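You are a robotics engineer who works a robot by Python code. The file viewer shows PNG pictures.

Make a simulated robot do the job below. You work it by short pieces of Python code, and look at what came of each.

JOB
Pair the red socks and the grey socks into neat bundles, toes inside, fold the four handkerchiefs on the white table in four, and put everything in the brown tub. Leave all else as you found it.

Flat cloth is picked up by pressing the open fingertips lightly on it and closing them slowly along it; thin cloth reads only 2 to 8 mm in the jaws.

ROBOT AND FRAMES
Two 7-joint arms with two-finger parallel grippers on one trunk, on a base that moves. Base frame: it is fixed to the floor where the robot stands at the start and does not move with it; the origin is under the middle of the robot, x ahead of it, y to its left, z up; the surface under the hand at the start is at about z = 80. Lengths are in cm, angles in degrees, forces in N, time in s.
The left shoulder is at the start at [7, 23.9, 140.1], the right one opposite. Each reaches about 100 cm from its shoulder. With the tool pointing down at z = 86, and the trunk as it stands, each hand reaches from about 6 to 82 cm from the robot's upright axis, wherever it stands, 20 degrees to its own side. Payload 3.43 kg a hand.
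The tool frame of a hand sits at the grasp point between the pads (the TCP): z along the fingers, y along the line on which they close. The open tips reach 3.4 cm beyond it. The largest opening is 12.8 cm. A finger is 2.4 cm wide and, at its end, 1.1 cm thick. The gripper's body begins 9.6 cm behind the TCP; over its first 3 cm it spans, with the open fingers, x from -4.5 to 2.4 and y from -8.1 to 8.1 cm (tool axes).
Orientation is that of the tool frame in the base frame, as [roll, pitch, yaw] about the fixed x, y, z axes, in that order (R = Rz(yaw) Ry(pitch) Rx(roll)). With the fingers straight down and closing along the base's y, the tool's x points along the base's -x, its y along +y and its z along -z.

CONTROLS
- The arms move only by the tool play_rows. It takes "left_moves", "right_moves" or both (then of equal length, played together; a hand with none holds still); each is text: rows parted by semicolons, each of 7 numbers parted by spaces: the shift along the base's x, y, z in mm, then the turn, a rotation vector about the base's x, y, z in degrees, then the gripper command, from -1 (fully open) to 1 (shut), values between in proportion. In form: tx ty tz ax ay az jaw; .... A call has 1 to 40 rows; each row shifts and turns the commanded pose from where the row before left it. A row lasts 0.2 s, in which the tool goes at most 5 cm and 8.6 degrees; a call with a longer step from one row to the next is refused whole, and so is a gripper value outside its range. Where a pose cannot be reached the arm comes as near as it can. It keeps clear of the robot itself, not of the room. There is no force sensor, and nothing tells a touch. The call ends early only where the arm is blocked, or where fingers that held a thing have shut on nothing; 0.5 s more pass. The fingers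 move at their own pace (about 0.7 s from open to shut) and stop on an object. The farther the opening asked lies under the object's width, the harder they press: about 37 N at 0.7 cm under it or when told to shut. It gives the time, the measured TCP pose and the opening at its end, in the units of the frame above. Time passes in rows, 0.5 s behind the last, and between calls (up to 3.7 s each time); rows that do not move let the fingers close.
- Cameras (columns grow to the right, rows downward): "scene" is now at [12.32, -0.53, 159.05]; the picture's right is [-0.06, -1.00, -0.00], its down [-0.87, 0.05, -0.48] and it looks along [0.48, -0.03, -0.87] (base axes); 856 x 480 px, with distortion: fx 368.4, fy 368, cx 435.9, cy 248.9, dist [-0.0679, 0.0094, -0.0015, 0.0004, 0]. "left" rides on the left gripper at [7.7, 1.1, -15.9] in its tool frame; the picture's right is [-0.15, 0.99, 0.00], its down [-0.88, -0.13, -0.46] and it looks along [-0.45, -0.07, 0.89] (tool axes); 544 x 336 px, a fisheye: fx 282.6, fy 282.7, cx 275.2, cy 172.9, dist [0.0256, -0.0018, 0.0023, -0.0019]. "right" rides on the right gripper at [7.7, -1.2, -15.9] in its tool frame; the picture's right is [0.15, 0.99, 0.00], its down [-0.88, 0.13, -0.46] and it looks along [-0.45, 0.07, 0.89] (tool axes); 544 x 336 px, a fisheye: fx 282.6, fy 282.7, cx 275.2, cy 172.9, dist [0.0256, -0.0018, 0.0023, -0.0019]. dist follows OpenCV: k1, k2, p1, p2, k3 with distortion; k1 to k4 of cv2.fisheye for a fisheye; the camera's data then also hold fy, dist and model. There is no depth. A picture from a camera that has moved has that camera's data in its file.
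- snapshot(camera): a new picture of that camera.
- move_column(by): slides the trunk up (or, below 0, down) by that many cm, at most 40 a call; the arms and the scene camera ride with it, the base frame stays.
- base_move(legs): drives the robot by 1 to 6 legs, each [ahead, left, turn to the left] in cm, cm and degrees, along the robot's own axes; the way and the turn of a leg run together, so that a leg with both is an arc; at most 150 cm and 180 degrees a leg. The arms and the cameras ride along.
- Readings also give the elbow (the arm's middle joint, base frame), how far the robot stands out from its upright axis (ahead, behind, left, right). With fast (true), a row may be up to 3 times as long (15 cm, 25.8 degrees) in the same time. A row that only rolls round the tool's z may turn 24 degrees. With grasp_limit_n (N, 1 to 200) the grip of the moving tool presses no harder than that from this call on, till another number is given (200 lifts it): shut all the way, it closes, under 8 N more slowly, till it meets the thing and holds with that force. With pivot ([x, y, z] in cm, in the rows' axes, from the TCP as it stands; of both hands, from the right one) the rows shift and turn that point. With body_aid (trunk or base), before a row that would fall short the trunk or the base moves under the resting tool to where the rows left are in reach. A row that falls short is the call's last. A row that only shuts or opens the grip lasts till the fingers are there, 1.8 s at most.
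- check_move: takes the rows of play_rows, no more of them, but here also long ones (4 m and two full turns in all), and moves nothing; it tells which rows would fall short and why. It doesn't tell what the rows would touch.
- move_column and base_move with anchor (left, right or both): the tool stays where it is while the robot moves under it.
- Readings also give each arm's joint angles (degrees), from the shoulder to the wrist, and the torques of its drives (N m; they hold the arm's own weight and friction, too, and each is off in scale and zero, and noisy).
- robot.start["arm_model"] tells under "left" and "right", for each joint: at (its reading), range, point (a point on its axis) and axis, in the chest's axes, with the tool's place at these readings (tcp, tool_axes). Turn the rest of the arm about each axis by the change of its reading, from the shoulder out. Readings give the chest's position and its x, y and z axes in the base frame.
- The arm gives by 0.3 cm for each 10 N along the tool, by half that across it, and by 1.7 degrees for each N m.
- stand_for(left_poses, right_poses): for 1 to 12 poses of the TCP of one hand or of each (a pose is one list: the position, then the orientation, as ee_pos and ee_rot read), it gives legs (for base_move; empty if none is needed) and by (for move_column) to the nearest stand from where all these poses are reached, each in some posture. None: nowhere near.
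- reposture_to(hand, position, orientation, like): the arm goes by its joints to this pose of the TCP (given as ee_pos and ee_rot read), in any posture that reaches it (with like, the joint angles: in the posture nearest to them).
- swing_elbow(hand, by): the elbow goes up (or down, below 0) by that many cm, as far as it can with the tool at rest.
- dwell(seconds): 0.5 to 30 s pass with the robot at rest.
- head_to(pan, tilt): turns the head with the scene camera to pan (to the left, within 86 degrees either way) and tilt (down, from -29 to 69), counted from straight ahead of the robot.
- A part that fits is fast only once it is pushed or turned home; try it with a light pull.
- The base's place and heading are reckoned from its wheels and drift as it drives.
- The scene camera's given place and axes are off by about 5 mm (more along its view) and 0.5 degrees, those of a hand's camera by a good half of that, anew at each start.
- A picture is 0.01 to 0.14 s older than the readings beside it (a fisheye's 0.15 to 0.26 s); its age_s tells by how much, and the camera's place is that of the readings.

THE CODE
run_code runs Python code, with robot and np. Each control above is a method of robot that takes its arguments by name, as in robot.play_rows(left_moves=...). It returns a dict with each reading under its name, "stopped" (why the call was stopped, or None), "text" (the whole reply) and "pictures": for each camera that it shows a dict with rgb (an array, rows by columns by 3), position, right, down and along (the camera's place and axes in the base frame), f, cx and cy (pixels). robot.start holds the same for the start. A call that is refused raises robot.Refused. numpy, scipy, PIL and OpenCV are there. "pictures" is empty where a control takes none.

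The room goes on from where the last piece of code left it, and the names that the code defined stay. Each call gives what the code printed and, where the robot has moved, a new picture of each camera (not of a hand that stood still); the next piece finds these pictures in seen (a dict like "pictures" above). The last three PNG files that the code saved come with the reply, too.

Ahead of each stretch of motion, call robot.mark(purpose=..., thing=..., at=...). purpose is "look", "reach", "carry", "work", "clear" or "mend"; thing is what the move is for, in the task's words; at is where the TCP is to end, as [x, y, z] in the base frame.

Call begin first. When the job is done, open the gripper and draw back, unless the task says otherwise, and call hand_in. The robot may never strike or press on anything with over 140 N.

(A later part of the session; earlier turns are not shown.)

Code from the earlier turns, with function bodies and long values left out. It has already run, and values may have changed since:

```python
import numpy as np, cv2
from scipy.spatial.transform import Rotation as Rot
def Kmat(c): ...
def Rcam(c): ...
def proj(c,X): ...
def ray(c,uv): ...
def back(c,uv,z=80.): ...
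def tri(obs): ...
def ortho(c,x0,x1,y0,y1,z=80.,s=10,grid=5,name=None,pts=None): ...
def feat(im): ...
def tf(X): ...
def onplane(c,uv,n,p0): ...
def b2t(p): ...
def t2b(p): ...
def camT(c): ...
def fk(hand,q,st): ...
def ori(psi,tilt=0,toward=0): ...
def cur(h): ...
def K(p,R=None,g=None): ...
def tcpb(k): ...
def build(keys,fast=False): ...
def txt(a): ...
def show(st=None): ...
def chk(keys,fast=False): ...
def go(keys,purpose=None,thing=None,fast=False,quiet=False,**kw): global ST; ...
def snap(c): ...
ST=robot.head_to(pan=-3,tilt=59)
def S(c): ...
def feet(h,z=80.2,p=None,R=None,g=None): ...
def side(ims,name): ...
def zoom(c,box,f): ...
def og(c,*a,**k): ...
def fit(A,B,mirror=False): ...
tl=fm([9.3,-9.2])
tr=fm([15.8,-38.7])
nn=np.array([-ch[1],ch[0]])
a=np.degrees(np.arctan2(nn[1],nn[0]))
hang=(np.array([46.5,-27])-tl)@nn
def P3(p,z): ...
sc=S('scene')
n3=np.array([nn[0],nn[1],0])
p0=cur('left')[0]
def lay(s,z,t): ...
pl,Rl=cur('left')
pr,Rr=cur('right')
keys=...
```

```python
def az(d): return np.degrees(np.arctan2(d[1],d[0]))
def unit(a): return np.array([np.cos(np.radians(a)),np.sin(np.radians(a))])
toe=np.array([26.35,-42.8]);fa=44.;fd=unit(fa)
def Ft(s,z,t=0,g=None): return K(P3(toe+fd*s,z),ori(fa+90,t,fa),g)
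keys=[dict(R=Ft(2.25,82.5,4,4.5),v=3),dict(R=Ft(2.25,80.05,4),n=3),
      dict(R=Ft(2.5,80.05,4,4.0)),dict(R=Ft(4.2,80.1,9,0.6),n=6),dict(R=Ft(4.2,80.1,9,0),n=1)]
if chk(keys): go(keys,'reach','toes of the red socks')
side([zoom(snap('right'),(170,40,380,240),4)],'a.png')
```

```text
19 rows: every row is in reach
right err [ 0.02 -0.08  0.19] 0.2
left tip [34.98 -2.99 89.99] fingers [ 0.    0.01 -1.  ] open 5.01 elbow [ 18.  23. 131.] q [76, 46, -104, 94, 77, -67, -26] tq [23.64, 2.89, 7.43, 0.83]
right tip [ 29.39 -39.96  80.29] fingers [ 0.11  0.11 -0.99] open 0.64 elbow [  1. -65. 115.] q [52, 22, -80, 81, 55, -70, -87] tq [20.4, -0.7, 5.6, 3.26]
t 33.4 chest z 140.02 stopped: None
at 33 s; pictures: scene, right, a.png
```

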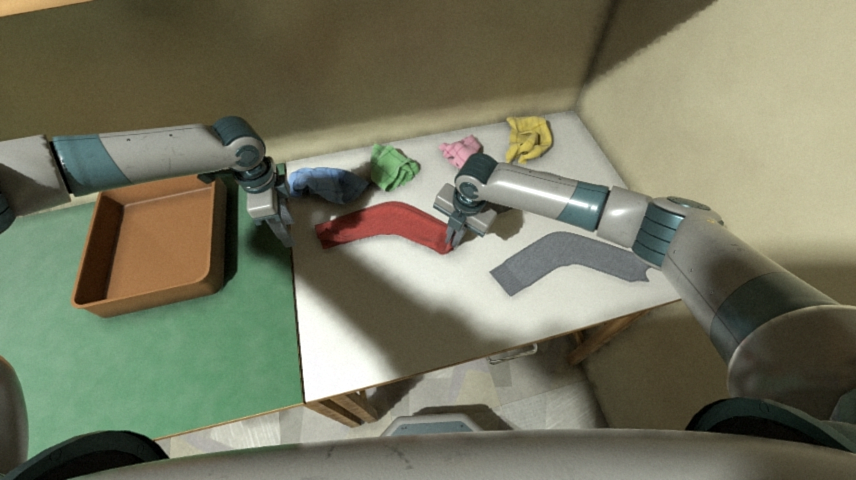

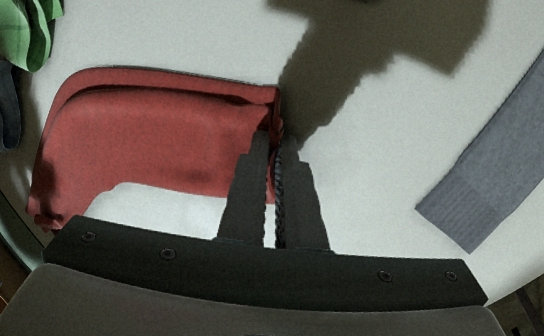

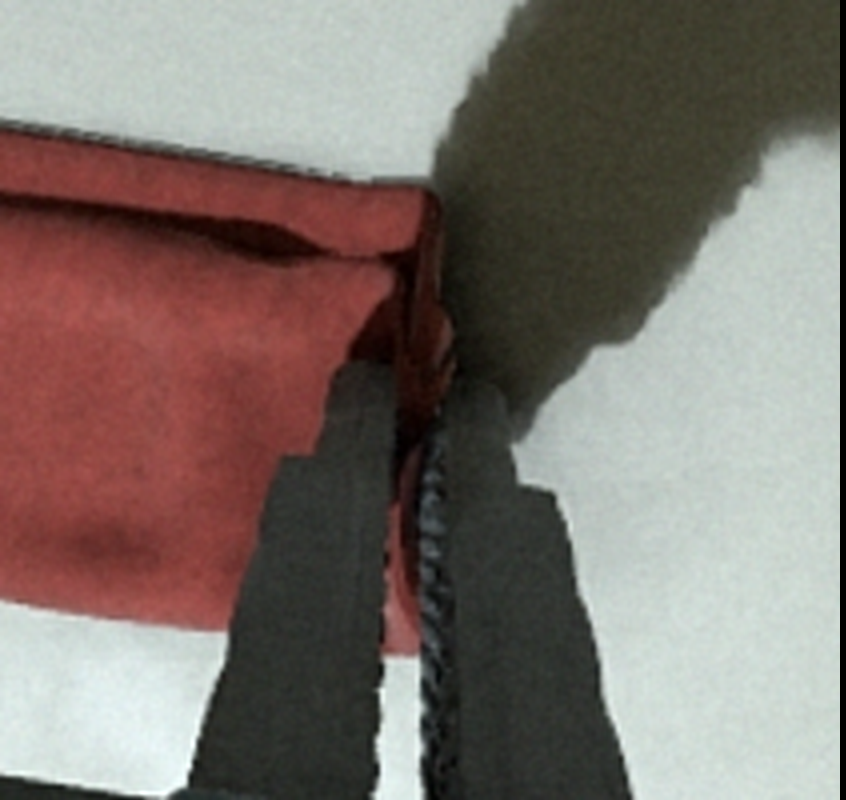

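```python
keys=[dict(R=Ft(5.5,83.5,6),v=1.8),dict(R=Ft(9.5,87,0),v=1.8),dict(R=Ft(13.5,86,-5),v=1.8),dict(R=Ft(15.5,81.9,-8),v=1.5)]
if chk(keys): go(keys,'work','red socks')
side([zoom(snap('right'),(100,20,420,240),3.5)],'a.png')
```

```text
11 rows: every row is in reach
right err [ 0.23  0.1  -0.37] 0.3
left tip [35.02 -2.99 89.98] fingers [ 0.    0.01 -1.  ] open 5.01 elbow [ 18.  23. 131.] q [76, 46, -104, 95, 77, -67, -25] tq [23.78, 2.56, 8.13, 0.96]
right tip [ 37.73 -31.93  81.53] fingers [-0.1  -0.1  -0.99] open 0.62 elbow [ 11. -41. 121.] q [62, -12, -81, 25, 62, -79, -106] tq [27.58, -6.92, 2.51, 2.58]
t 36.2 chest z 140.02 stopped: None
at 36 s; pictures: scene, right, a.png
```

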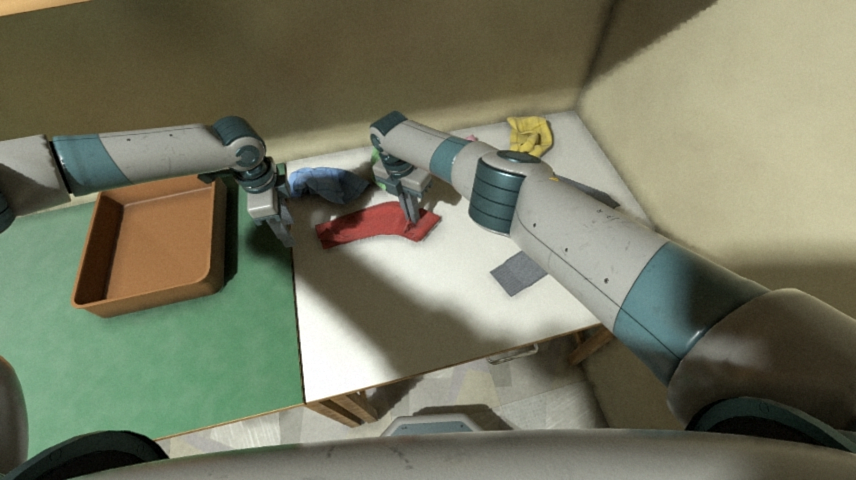

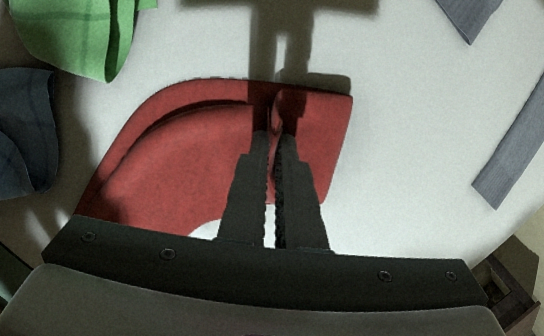

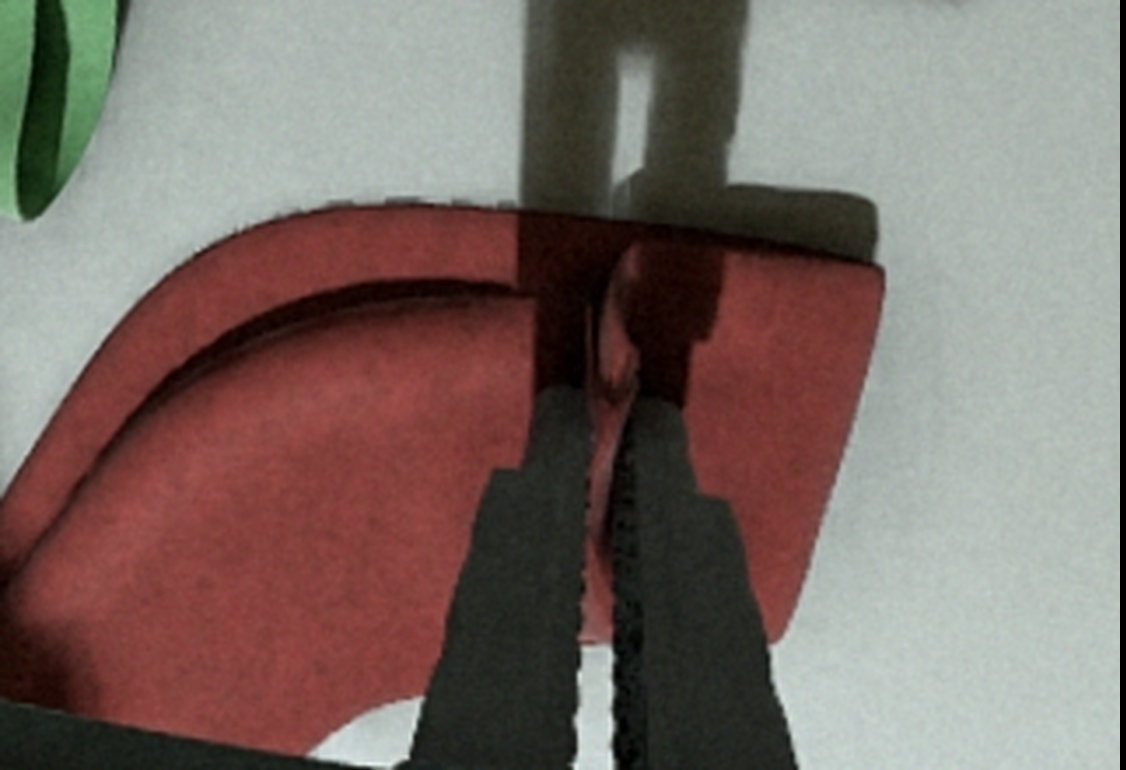

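```python
keys=[dict(R=Ft(16,81.9,-4,2.6),n=2),dict(R=Ft(19,82.0,4),v=1.2),dict(R=Ft(18,86,4),v=2.5),dict(R=Ft(9,89,4,5.5),v=3)]
if chk(keys): go(keys,'clear','red socks')
robot.mark(purpose="reach",thing="red socks",at=ST['right_ee_pos'])
ST=robot.move_column(by=-13,anchor='both');show()
side([og(snap('scene'),25,50,-45,-2,s=20,z=81),og(snap('right'),25,50,-45,-20,s=20,z=81)],'a.png')
```

```text
11 rows: every row is in reach
right err [-0.22 -0.07  0.09] 0.3
left tip [35.02 -2.96 89.96] fingers [ 0.    0.01 -1.  ] open 5.01 elbow [ 18.  23. 131.] q [76, 46, -104, 94, 77, -67, -26] tq [23.51, 2.96, 7.85, 1.19]
right tip [ 32.61 -36.62  89.09] fingers [ 0.05  0.05 -1.  ] open 5.54 elbow [  7. -62. 120.] q [61, 16, -80, 79, 62, -82, -84] tq [25.75, -2.26, 8.16, 3.26]
t 39.0 chest z 140.09 stopped: None
left tip [35.06 -2.95 90.05] fingers [ 0.    0.01 -1.  ] open 5.01 elbow [ 18.  25. 125.] q [88, 50, -102, 103, 85, -77, -24] tq [22.51, -0.11, 8.72, 0.08]
right tip [ 32.68 -36.63  89.17] fingers [ 0.05  0.05 -1.  ] open 5.54 elbow [  9. -64. 114.] q [70, 18, -76, 88, 69, -93, -79] tq [26.92, -2.14, 8.68, 2.47]
t 41.4 chest z 127.26 stopped: None
at 41 s; pictures: scene, right, a.png
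```

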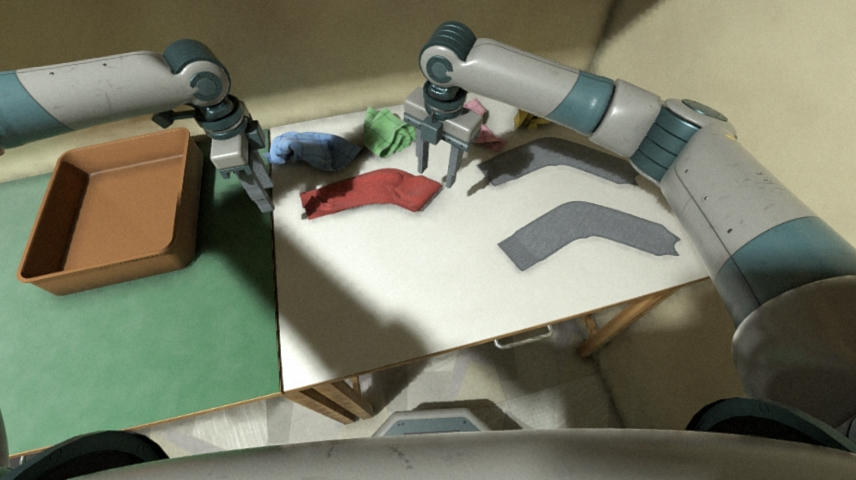

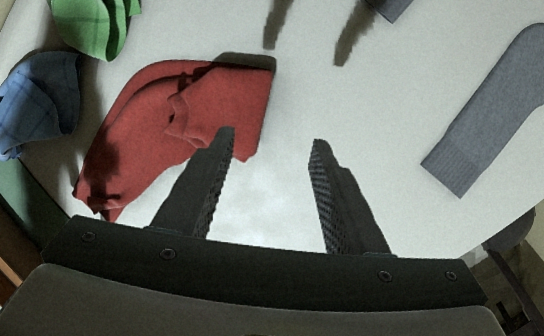

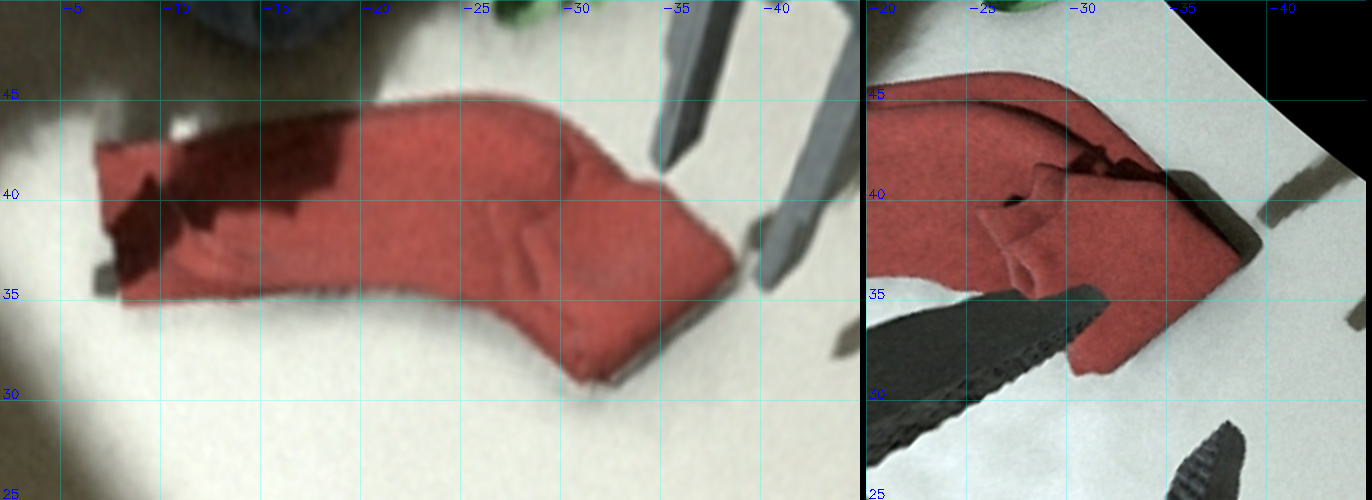

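```python
def edge_pinch(h,E,a,psi,depth,thick,out=.6,zt=80.03,hover=2.5):
    "E: point on the edge, a: azimuth into the cloth; inner finger pins at depth, outer sweeps in along the table"
    E=np.array(E,float);d=unit(a);g=depth+out;H=h[0].upper()
    t0=np.degrees(np.arcsin(thick/(g+1.1)));t1=min(14,np.degrees(np.arcsin(min(.5,thick/(2*thick+1.4)))))
    f=lambda gg,z,t:{H:K(P3(E+d*(depth-gg/2),z),ori(psi,t,a),gg)}
    z0=zt+thick/2-.15
    ge=max(.6,2*thick)
    last=f(ge,z0,t1);last[H]=K(last[H][0],last[H][1],0)
    return [dict(f(g,z0+hover,t0),v=3.5),dict(f(g,z0,t0),n=3),dict(f(ge,z0,t1),n=int(np.ceil((g-ge)/.6))),dict(last,n=1)]
keys=edge_pinch('right',[34,-35.5],42,132,4.3,.7)
if chk(keys): go(keys,'reach','red socks')
side([zoom(snap('right'),(100,20,420,240),3.5)],'a.png')
```

```text
13 rows: every row is in reach
right err [-0.03  0.06  0.36] 0.6
left tip [35.   -2.97 89.98] fingers [ 0.    0.01 -1.  ] open 5.01 elbow [ 18.  25. 125.] q [87, 50, -102, 103, 85, -77, -24] tq [23.21, 0.75, 9.24, 1.02]
right tip [ 36.65 -33.03  80.59] fingers [ 0.19  0.17 -0.97] open 0.78 elbow [  7. -62. 108.] q [62, 16, -76, 81, 60, -76, -82] tq [22.46, -0.6, 5.06, 1.85]
t 48.9 chest z 127.27 stopped: None
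at 49 s; pictures: scene, right, a.png
```

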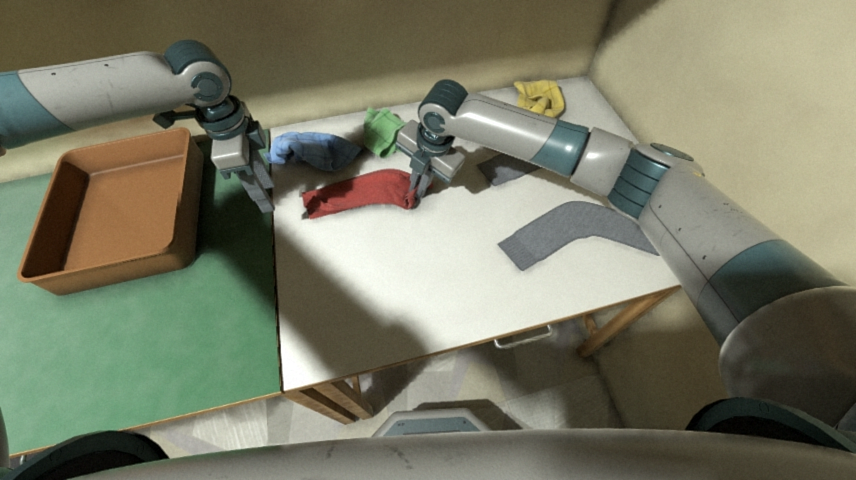

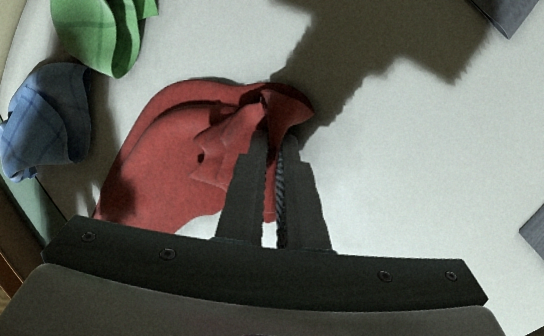

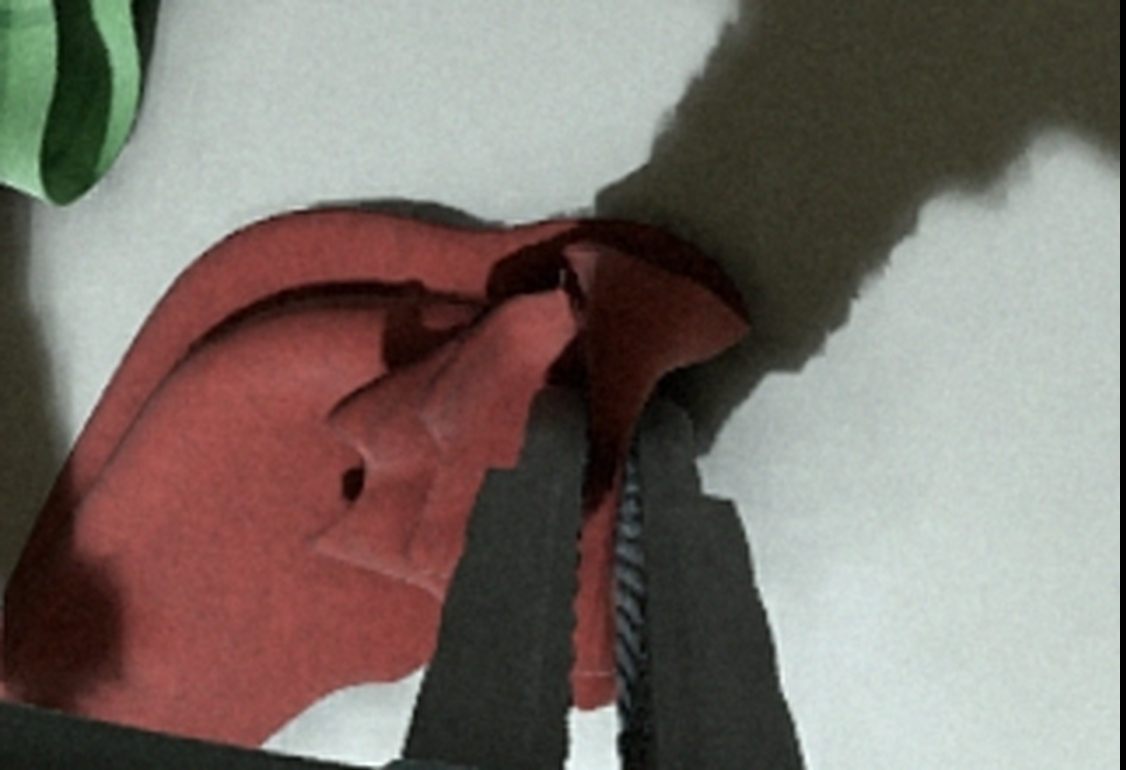

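```python
keys=[dict(R=K([37.6,-31.5,84.5],ori(138,8,48)),v=1.8),dict(R=K([39.6,-26,88.3],ori(161,0,70)),v=1.8),
      dict(R=K([40.8,-21,86.3],ori(184,-12,94)),v=1.8),dict(R=K([41.0,-19.2,82.3],ori(190,-20,100)),v=1.5)]
if chk(keys): go(keys,'work','red socks')
side([zoom(snap('right'),(100,20,420,240),3.5)],'a.png')
```

```text
14 rows: right hand would fall short: row 12, 13, 14 (row 12: joint 2 at its end (1 is at the shoulder); short by 0.7 cm and 2.0 degrees; no clear posture reaches the last pose from here; it does with the base 7.1 cm ahead and 7.1 to the left; it does with the tool turned by [27.0, -11.0, 7.0] degrees about the base axes; with body_aid the robot looks for a place from which the rows are in reach)
at 49 s; pictures: scene, a.png
```

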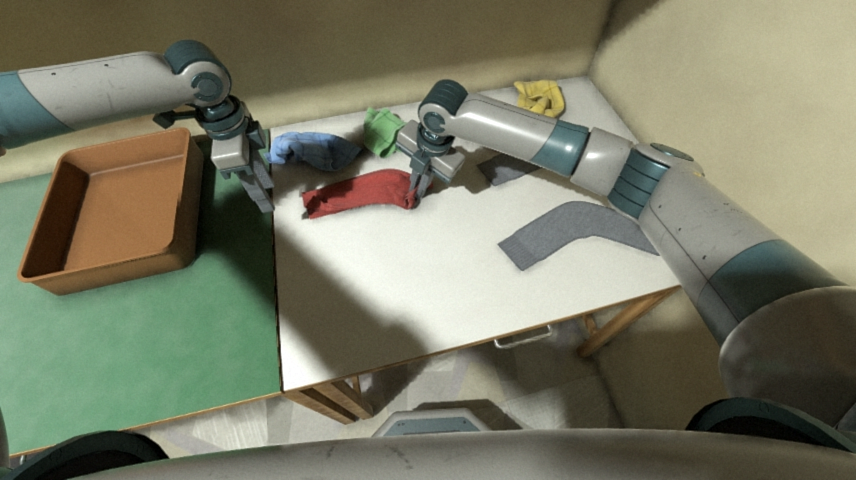

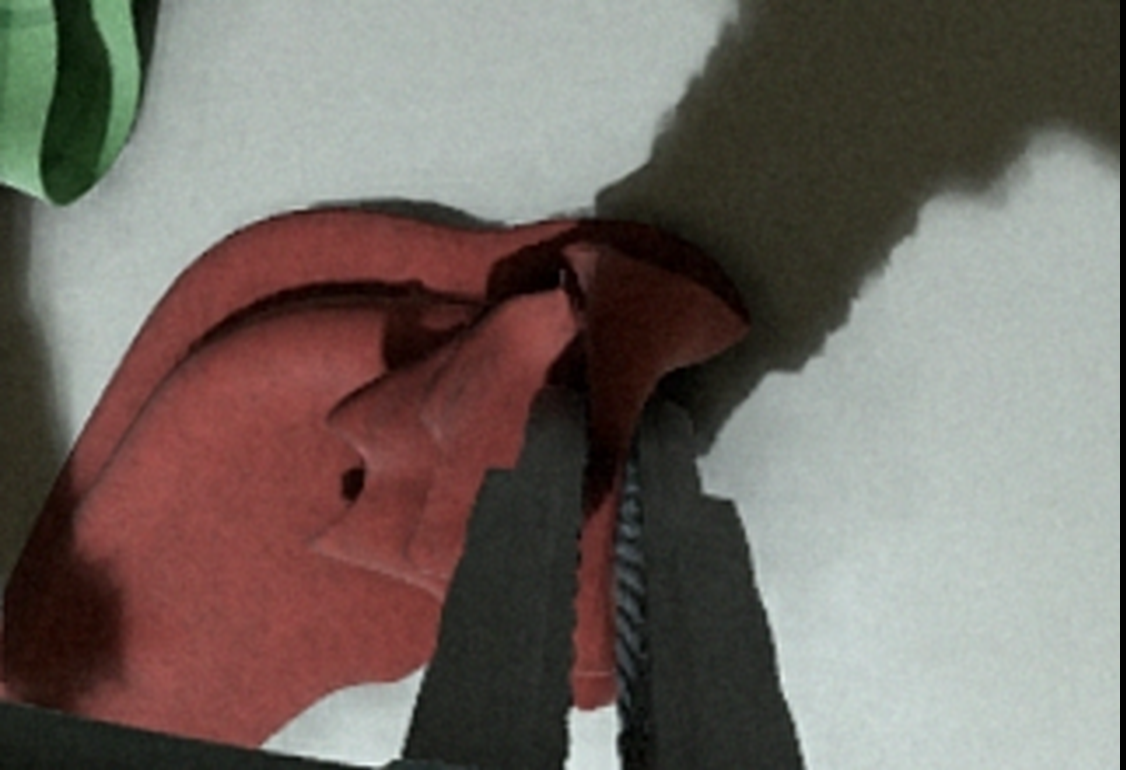

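```python
keys=[dict(R=K([37.6,-31.5,84.5],ori(138,10,48)),v=1.8),dict(R=K([39.6,-26,88.3],ori(161,5,70)),L=K([35,3,91]),v=1.8),
      dict(R=K([40.8,-21,86.3],ori(184,0,94)),v=1.8),dict(R=K([41.0,-19.2,82.3],ori(190,0,100)),v=1.5)]
if chk(keys): go(keys,'work','red socks',who='right')
side([zoom(snap('right'),(100,20,420,240),3.5)],'a.png')
```

```text
14 rows: every row is in reach
left err [0.   0.02 0.  ] 0.0
right err [ 0.06 -0.02 -0.4 ] 0.8
left tip [35.    3.02 91.  ] fingers [ 0.    0.01 -1.  ] open 5.01 elbow [ 15.  29. 126.] q [88, 56, -101, 104, 85, -78, -30] tq [21.09, 0.4, 8.58, -0.57]
right tip [ 41.06 -19.22  81.9 ] fingers [ 0.   -0.01 -1.  ] open 0.74 elbow [ 13. -38. 115.] q [72, -17, -83, 34, 69, -82, -150] tq [27.22, -6.06, 4.52, 2.72]
t 52.7 chest z 127.27 stopped: None
at 53 s; pictures: scene, right, left, a.png
```

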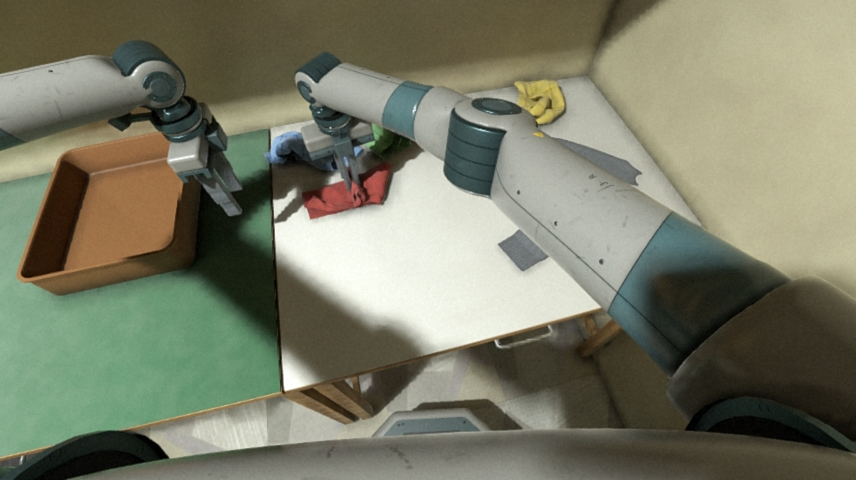

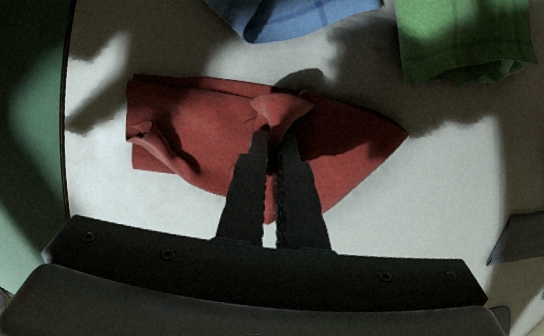

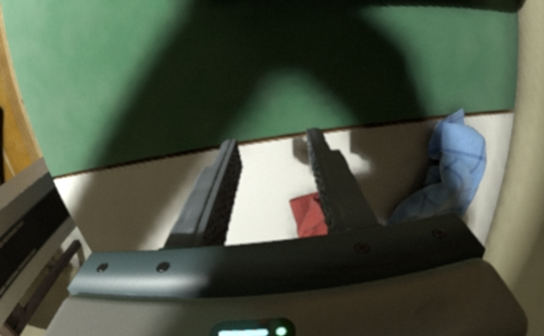

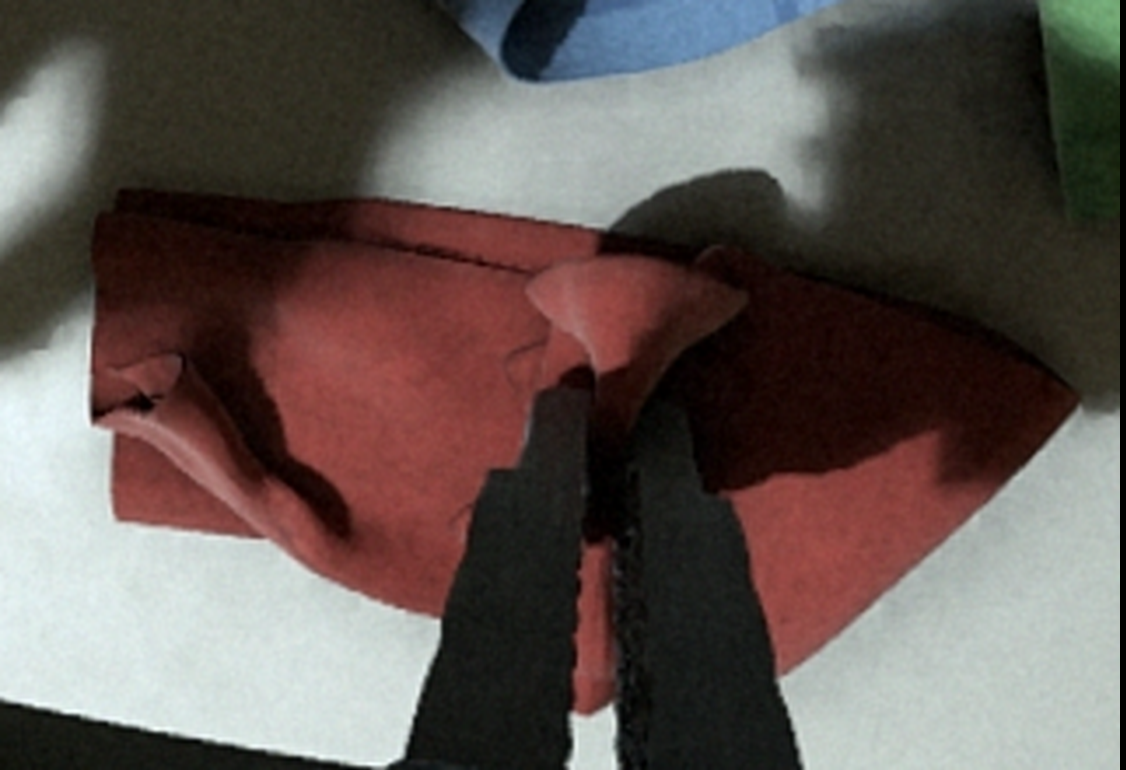

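```python
keys=[dict(R=K([40.9,-18.7,82.3],ori(190,3,100),2.8),n=2),dict(R=K([40.4,-15.7,82.3],ori(190,8,100)),v=1.2),dict(R=K([39,-18,87],ori(180,6,100)),v=2.5),
      dict(R=K([30,-38,91],ori(140)),L=K([37,0,90],ori(-45)),v=4),dict(R=K([25,-52,92],ori(100)),L=K([39,-4,87],ori(9.5),4.6),v=4)]
if chk(keys): go(keys,'clear','red socks',who='right')
side([og(snap('scene'),28,52,-35,0,s=20,z=80.8),og(snap('left'),28,52,-35,0,s=20,z=80.8)],'a.png')
```

```text
21 rows: every row is in reach
left err [-0.01 -0.04  0.08] 0.1
right err [-0.12 -0.05  0.05] 0.2
left tip [38.99 -4.04 87.08] fingers [ 0. -0. -1.] open 4.71 elbow [ 19.  23. 123.] q [84, 46, -100, 93, 84, -76, 69] tq [25.22, 1.89, 8.78, 0.48]
right tip [ 24.88 -52.05  92.05] fingers [ 0.  0. -1.] open 2.85 elbow [  0. -76. 114.] q [68, 38, -70, 104, 74, -100, -50] tq [24.19, 1.27, 8.43, 2.14]
t 58.4 chest z 127.01 stopped: None
at 58 s; pictures: scene, right, left, a.png
```

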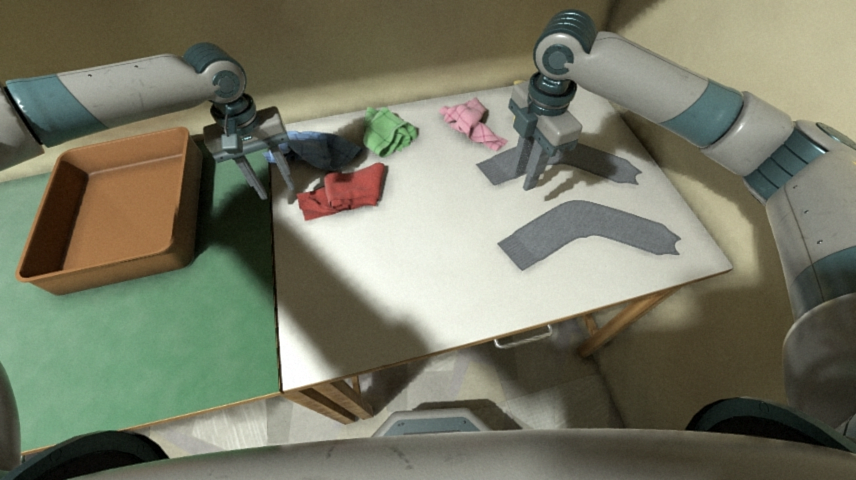

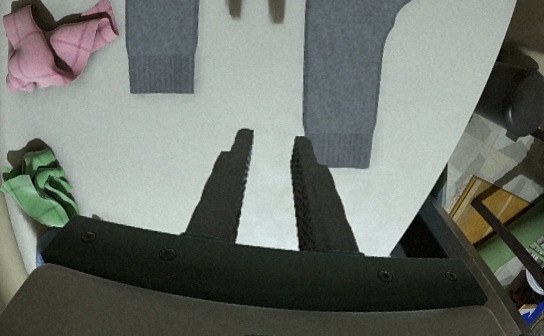

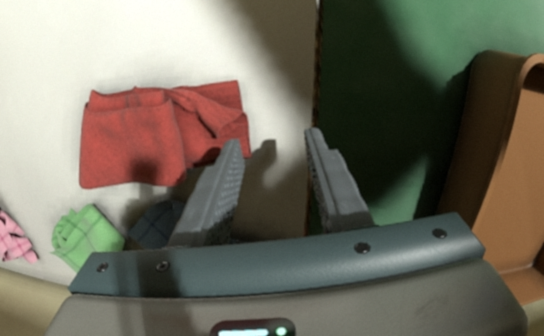

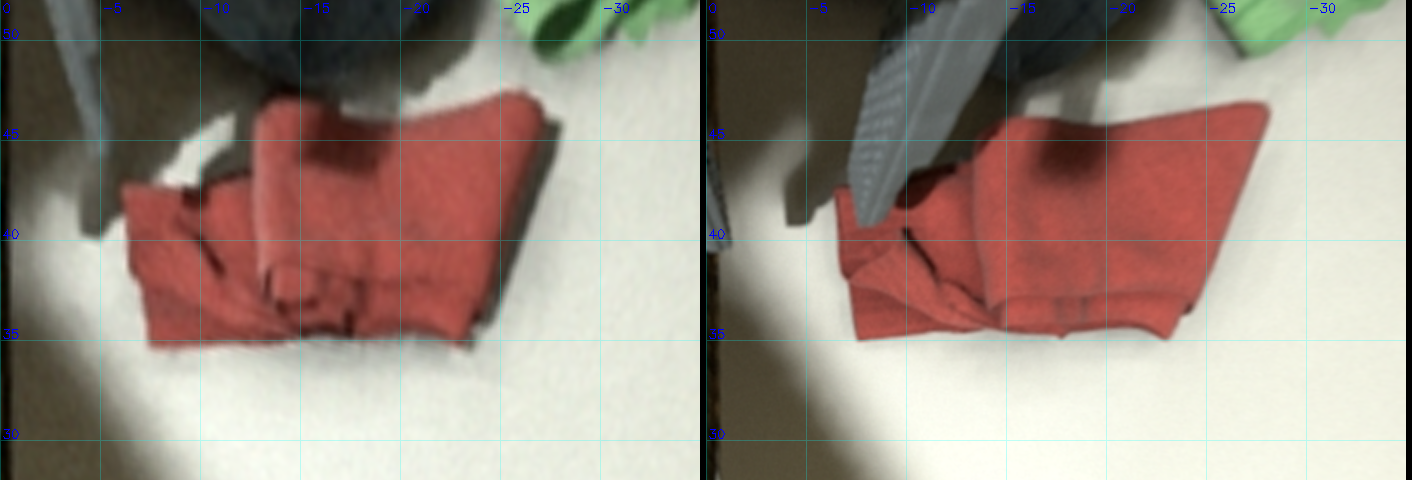

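```python
keys=edge_pinch('left',[39.3,-6.9],-82,8,3.2,.4)
if chk(keys): go(keys,'reach','cuffs of the red socks')
side([zoom(snap('left'),(100,20,420,240),3.5)],'a.png')
```

```text
11 rows: every row is in reach
left err [0.03 0.03 0.33] 0.4
left tip [39.72 -9.65 80.41] fingers [ 0.02 -0.18 -0.98] open 0.74 elbow [ 20.  21. 118.] q [75, 42, -97, 87, 84, -63, 66] tq [21.22, 1.38, 6.52, 0.76]
right tip [ 24.89 -52.03  92.06] fingers [ 0.  0. -1.] open 2.85 elbow [  0. -75. 114.] q [68, 38, -70, 104, 74, -99, -50] tq [23.69, 1.57, 8.76, 2.3]
t 65.5 chest z 127.12 stopped: None
at 66 s; pictures: scene, left, a.png
```

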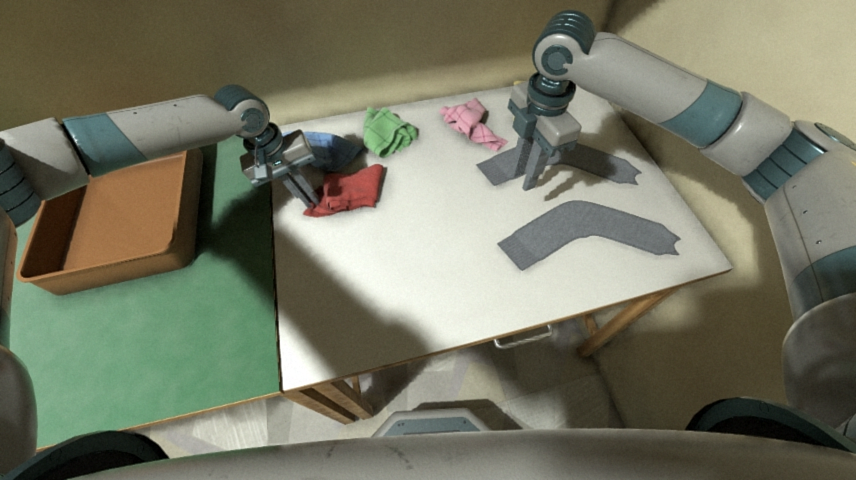

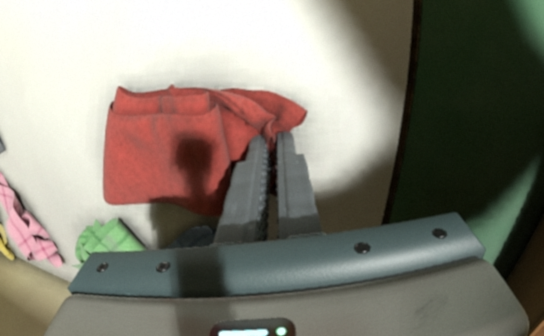

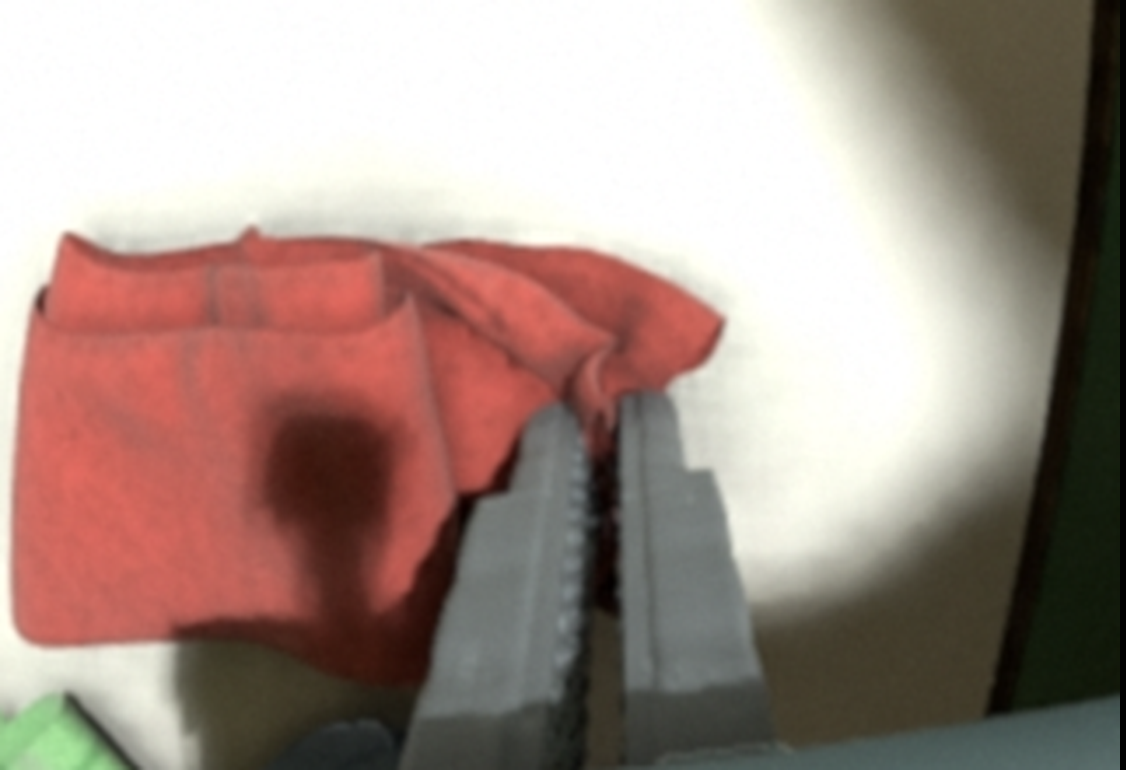

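```python
keys=[dict(L=K([40,-10.8,84],ori(8,8,-82)),v=1.8),dict(L=K([40.6,-15,86.8],ori(6,0,-82)),v=1.8),
      dict(L=K([41,-19,85.8],ori(3,-8,-87)),v=1.8),dict(L=K([41.2,-20.8,83],ori(2,-12,-88)),v=1.5)]
if chk(keys): go(keys,'work','red socks')
side([zoom(snap('left'),(140,20,420,240),3),zoom(snap('scene'),(290,130,410,230),6)],'a.png')
```

```text
12 rows: every row is in reach
left err [-0.07 -0.03 -0.39] 0.2
left tip [ 41.13 -20.83  82.61] fingers [-0.01  0.21 -0.98] open 0.41 elbow [ 25.   2. 120.] q [81, 16, -103, 68, 83, -83, 68] tq [29.04, -0.49, 6.9, -0.58]
right tip [ 24.9  -52.11  92.02] fingers [ 0.  0. -1.] open 2.85 elbow [  0. -76. 114.] q [68, 38, -70, 104, 74, -100, -50] tq [23.7, 1.63, 8.88, 2.14]
t 69.3 chest z 127.02 stopped: None
at 69 s; pictures: scene, left, a.png
```

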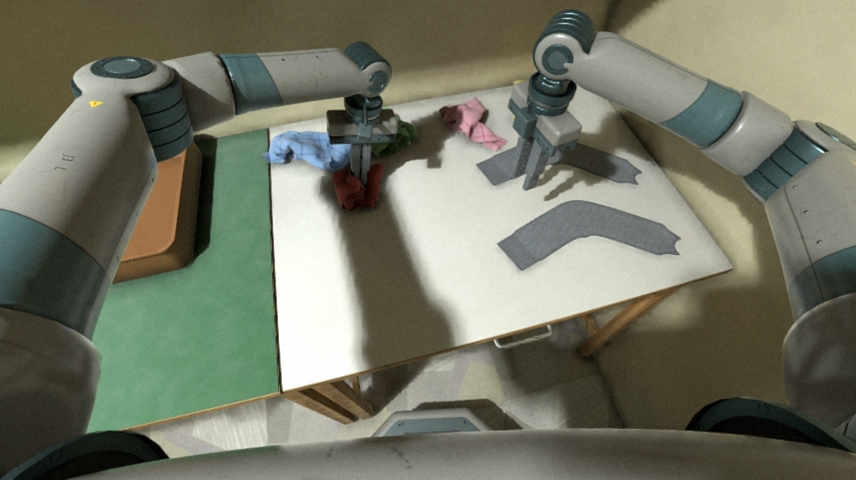

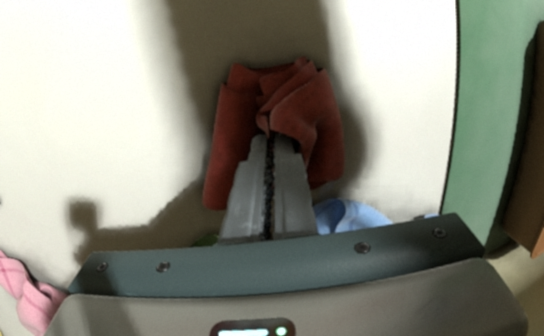

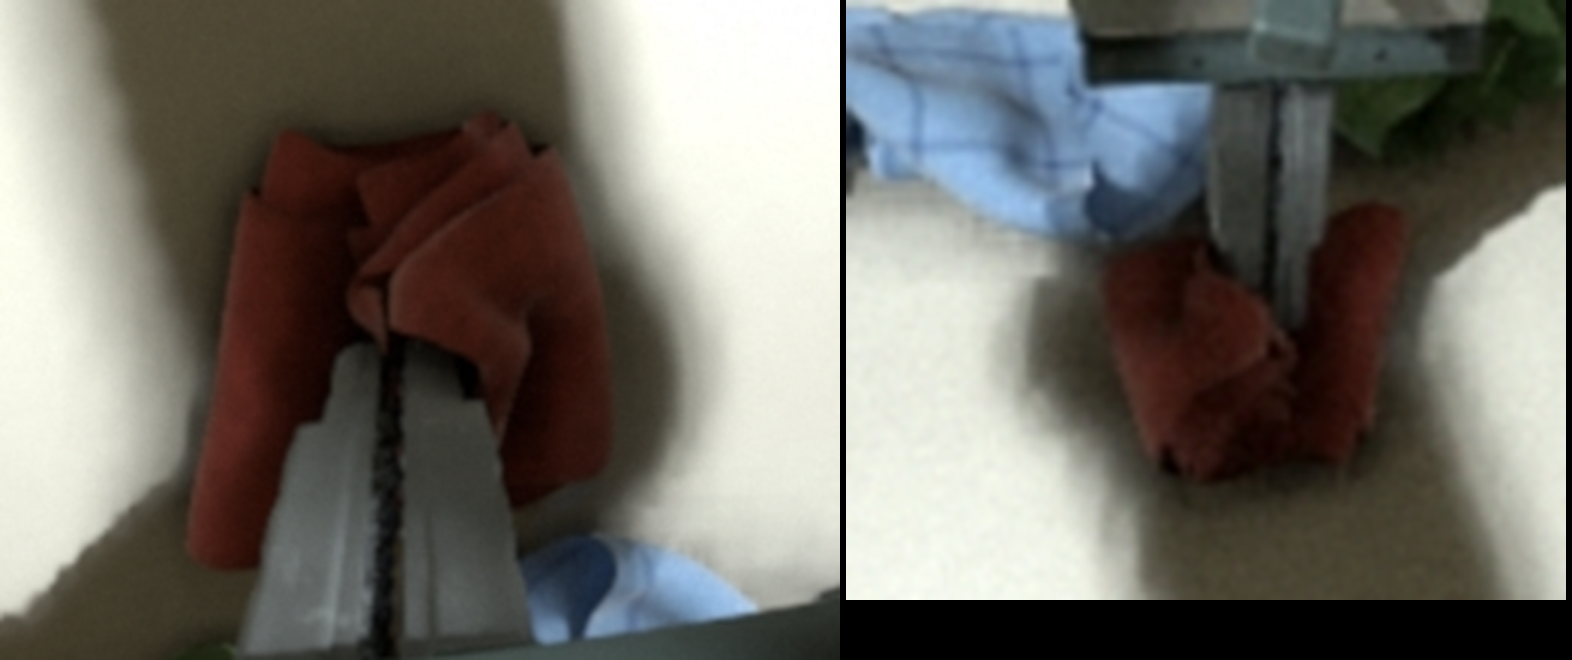

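```python
keys=[dict(L=K([41.1,-20.9,82.9],ori(2,-10,-88),1.8),n=2),dict(L=K([41.2,-24,83.3],ori(2,-4,-88)),v=1.2),dict(L=K([40,-24.5,87],ori(-5)),v=2.5),
      dict(L=K([36,-20,90],ori(-90),7),v=4)]
if chk(keys): go(keys,'clear','red socks')
side([zoom(snap('left'),(140,20,420,240),3),zoom(snap('scene'),(290,130,410,230),6)],'a.png')
```

```text
18 rows: every row is in reach
left err [-0.   -0.06  0.08] 0.2
left tip [ 36.   -20.06  90.08] fingers [-0. -0. -1.] open 7.02 elbow [ 24.  11. 124.] q [86, 29, -100, 92, 86, -79, -15] tq [28.04, -0.54, 8.82, 0.14]
right tip [ 24.92 -52.07  92.03] fingers [ 0.  0. -1.] open 2.85 elbow [  0. -75. 114.] q [68, 38, -70, 104, 74, -99, -50] tq [23.75, 1.53, 8.88, 2.35]
t 74.3 chest z 127.08 stopped: None
at 74 s; pictures: scene, left, a.png
```

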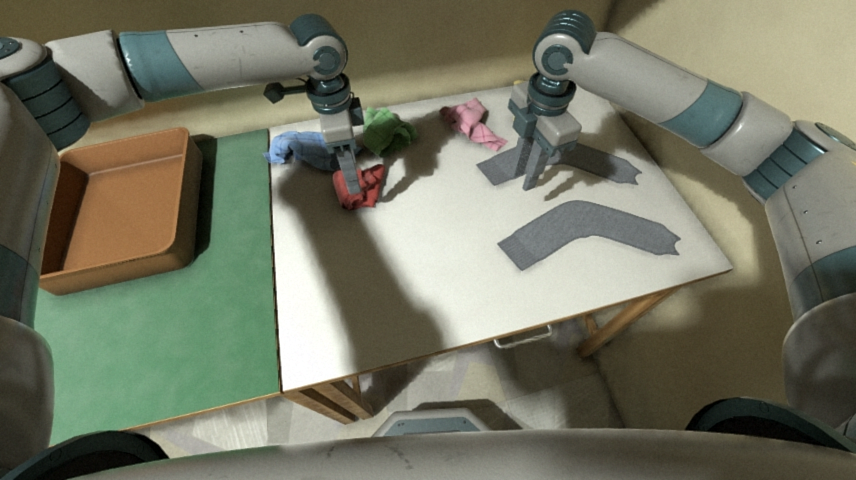

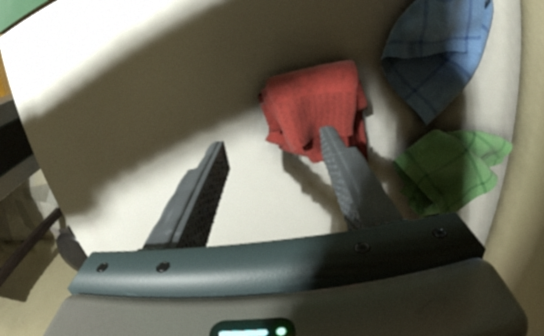

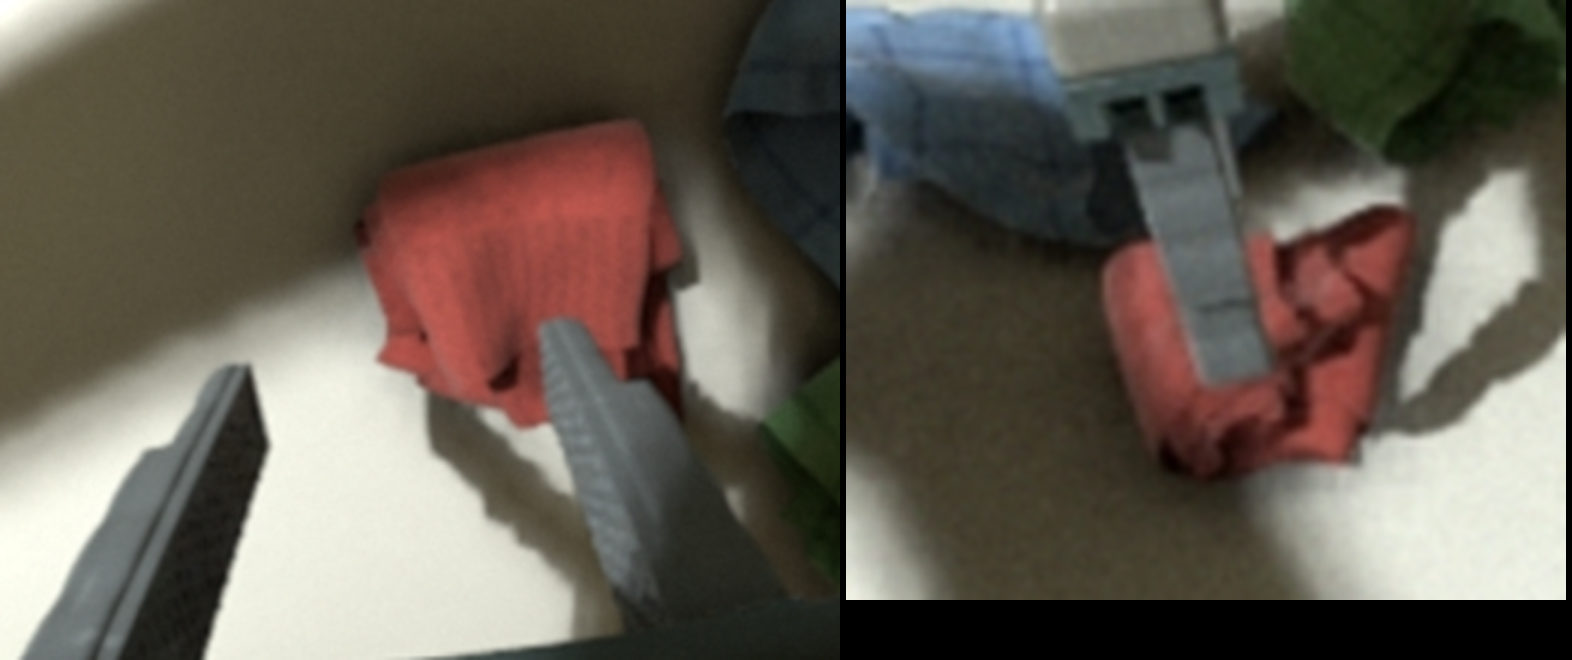

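```python
side([og(S('scene'),28,52,-32,-8,s=28,z=80.5),og(S('left'),28,52,-32,-8,s=28,z=82.5)],'a.png')
```

```text
at 74 s; pictures: a.png
```

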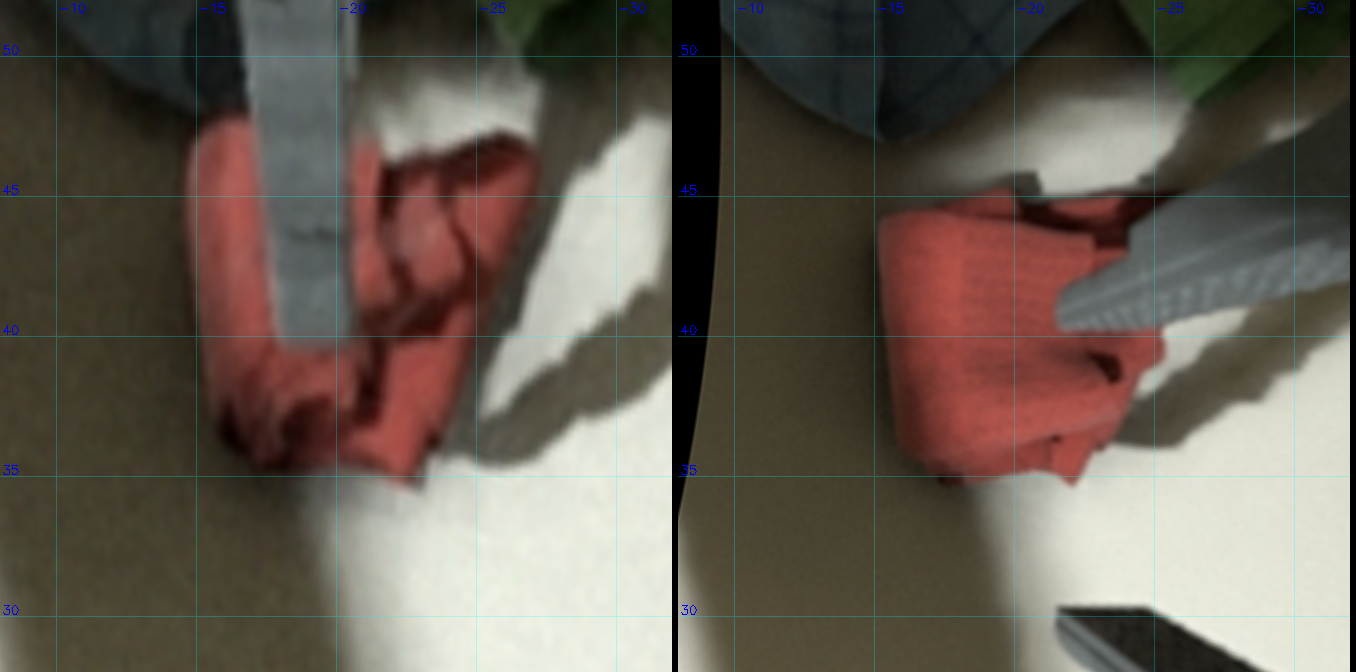

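```python
ZT=80.05
def edge_pinch(h,E,a,psi,depth,thick,out=.6,hover=2.5,ge=None,tmax=30,press=.15,side_t=0):
    E=np.array(E,float);d=unit(a);g=depth+out;H=h[0].upper()
    ge=ge if ge is not None else max(.6,thick*1.2)
    def f(gg,dz=0,shut=False):
        t=min(tmax,np.degrees(np.arcsin(min(.9,thick/(gg+1.1)))));s=np.sin(np.radians(t));c=np.cos(np.radians(t))
        R=ori(psi,t,a)
        if side_t: R=Rot.from_rotvec(R[:,1]*np.radians(side_t)).as_matrix()@R
        return {H:K(P3(E+d*(depth-gg/2*c),ZT+(gg/2+1.1)*s-press+dz+abs(np.sin(np.radians(side_t)))*1.0),R,0 if shut else gg)}
    gm=(g+ge)/2;n=int(np.ceil((g-gm)/.6))
    return [dict(f(g,hover),v=3.5),dict(f(g),n=3),dict(f(gm),n=n),dict(f(ge),n=n),dict(f(ge,0,True),n=1)]
keys=edge_pinch('left',[34.9,-19.6],0,-90,5.2,1.5,hover=4,ge=2.0)
keys+=[dict(L=K([38.5,-19.6,84]),v=1.8),dict(L=K([38.5,-17,91]),v=2.5)]
if chk(keys): go(keys,'reach','red sock bundle')
side([zoom(snap('left'),(140,20,420,240),3),zoom(snap('scene'),(270,110,400,230),5.5)],'a.png')
```

```text
19 rows: every row is in reach
left err [-0.02  0.04 -0.08] 0.3
left tip [ 38.48 -16.96  90.92] fingers [ 0.48 -0.   -0.88] open 1.22 elbow [ 23.  16. 125.] q [88, 35, -107, 114, 51, -77, 9] tq [25.51, 0.02, 8.83, 0.85]
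right tip [ 24.92 -52.09  92.01] fingers [ 0.  0. -1.] open 2.85 elbow [  0. -75. 114.] q [68, 38, -70, 104, 74, -99, -50] tq [23.73, 1.04, 8.73, 2.25]
t 83.4 chest z 127.07 stopped: None
at 84 s; pictures: scene, left, a.png
```

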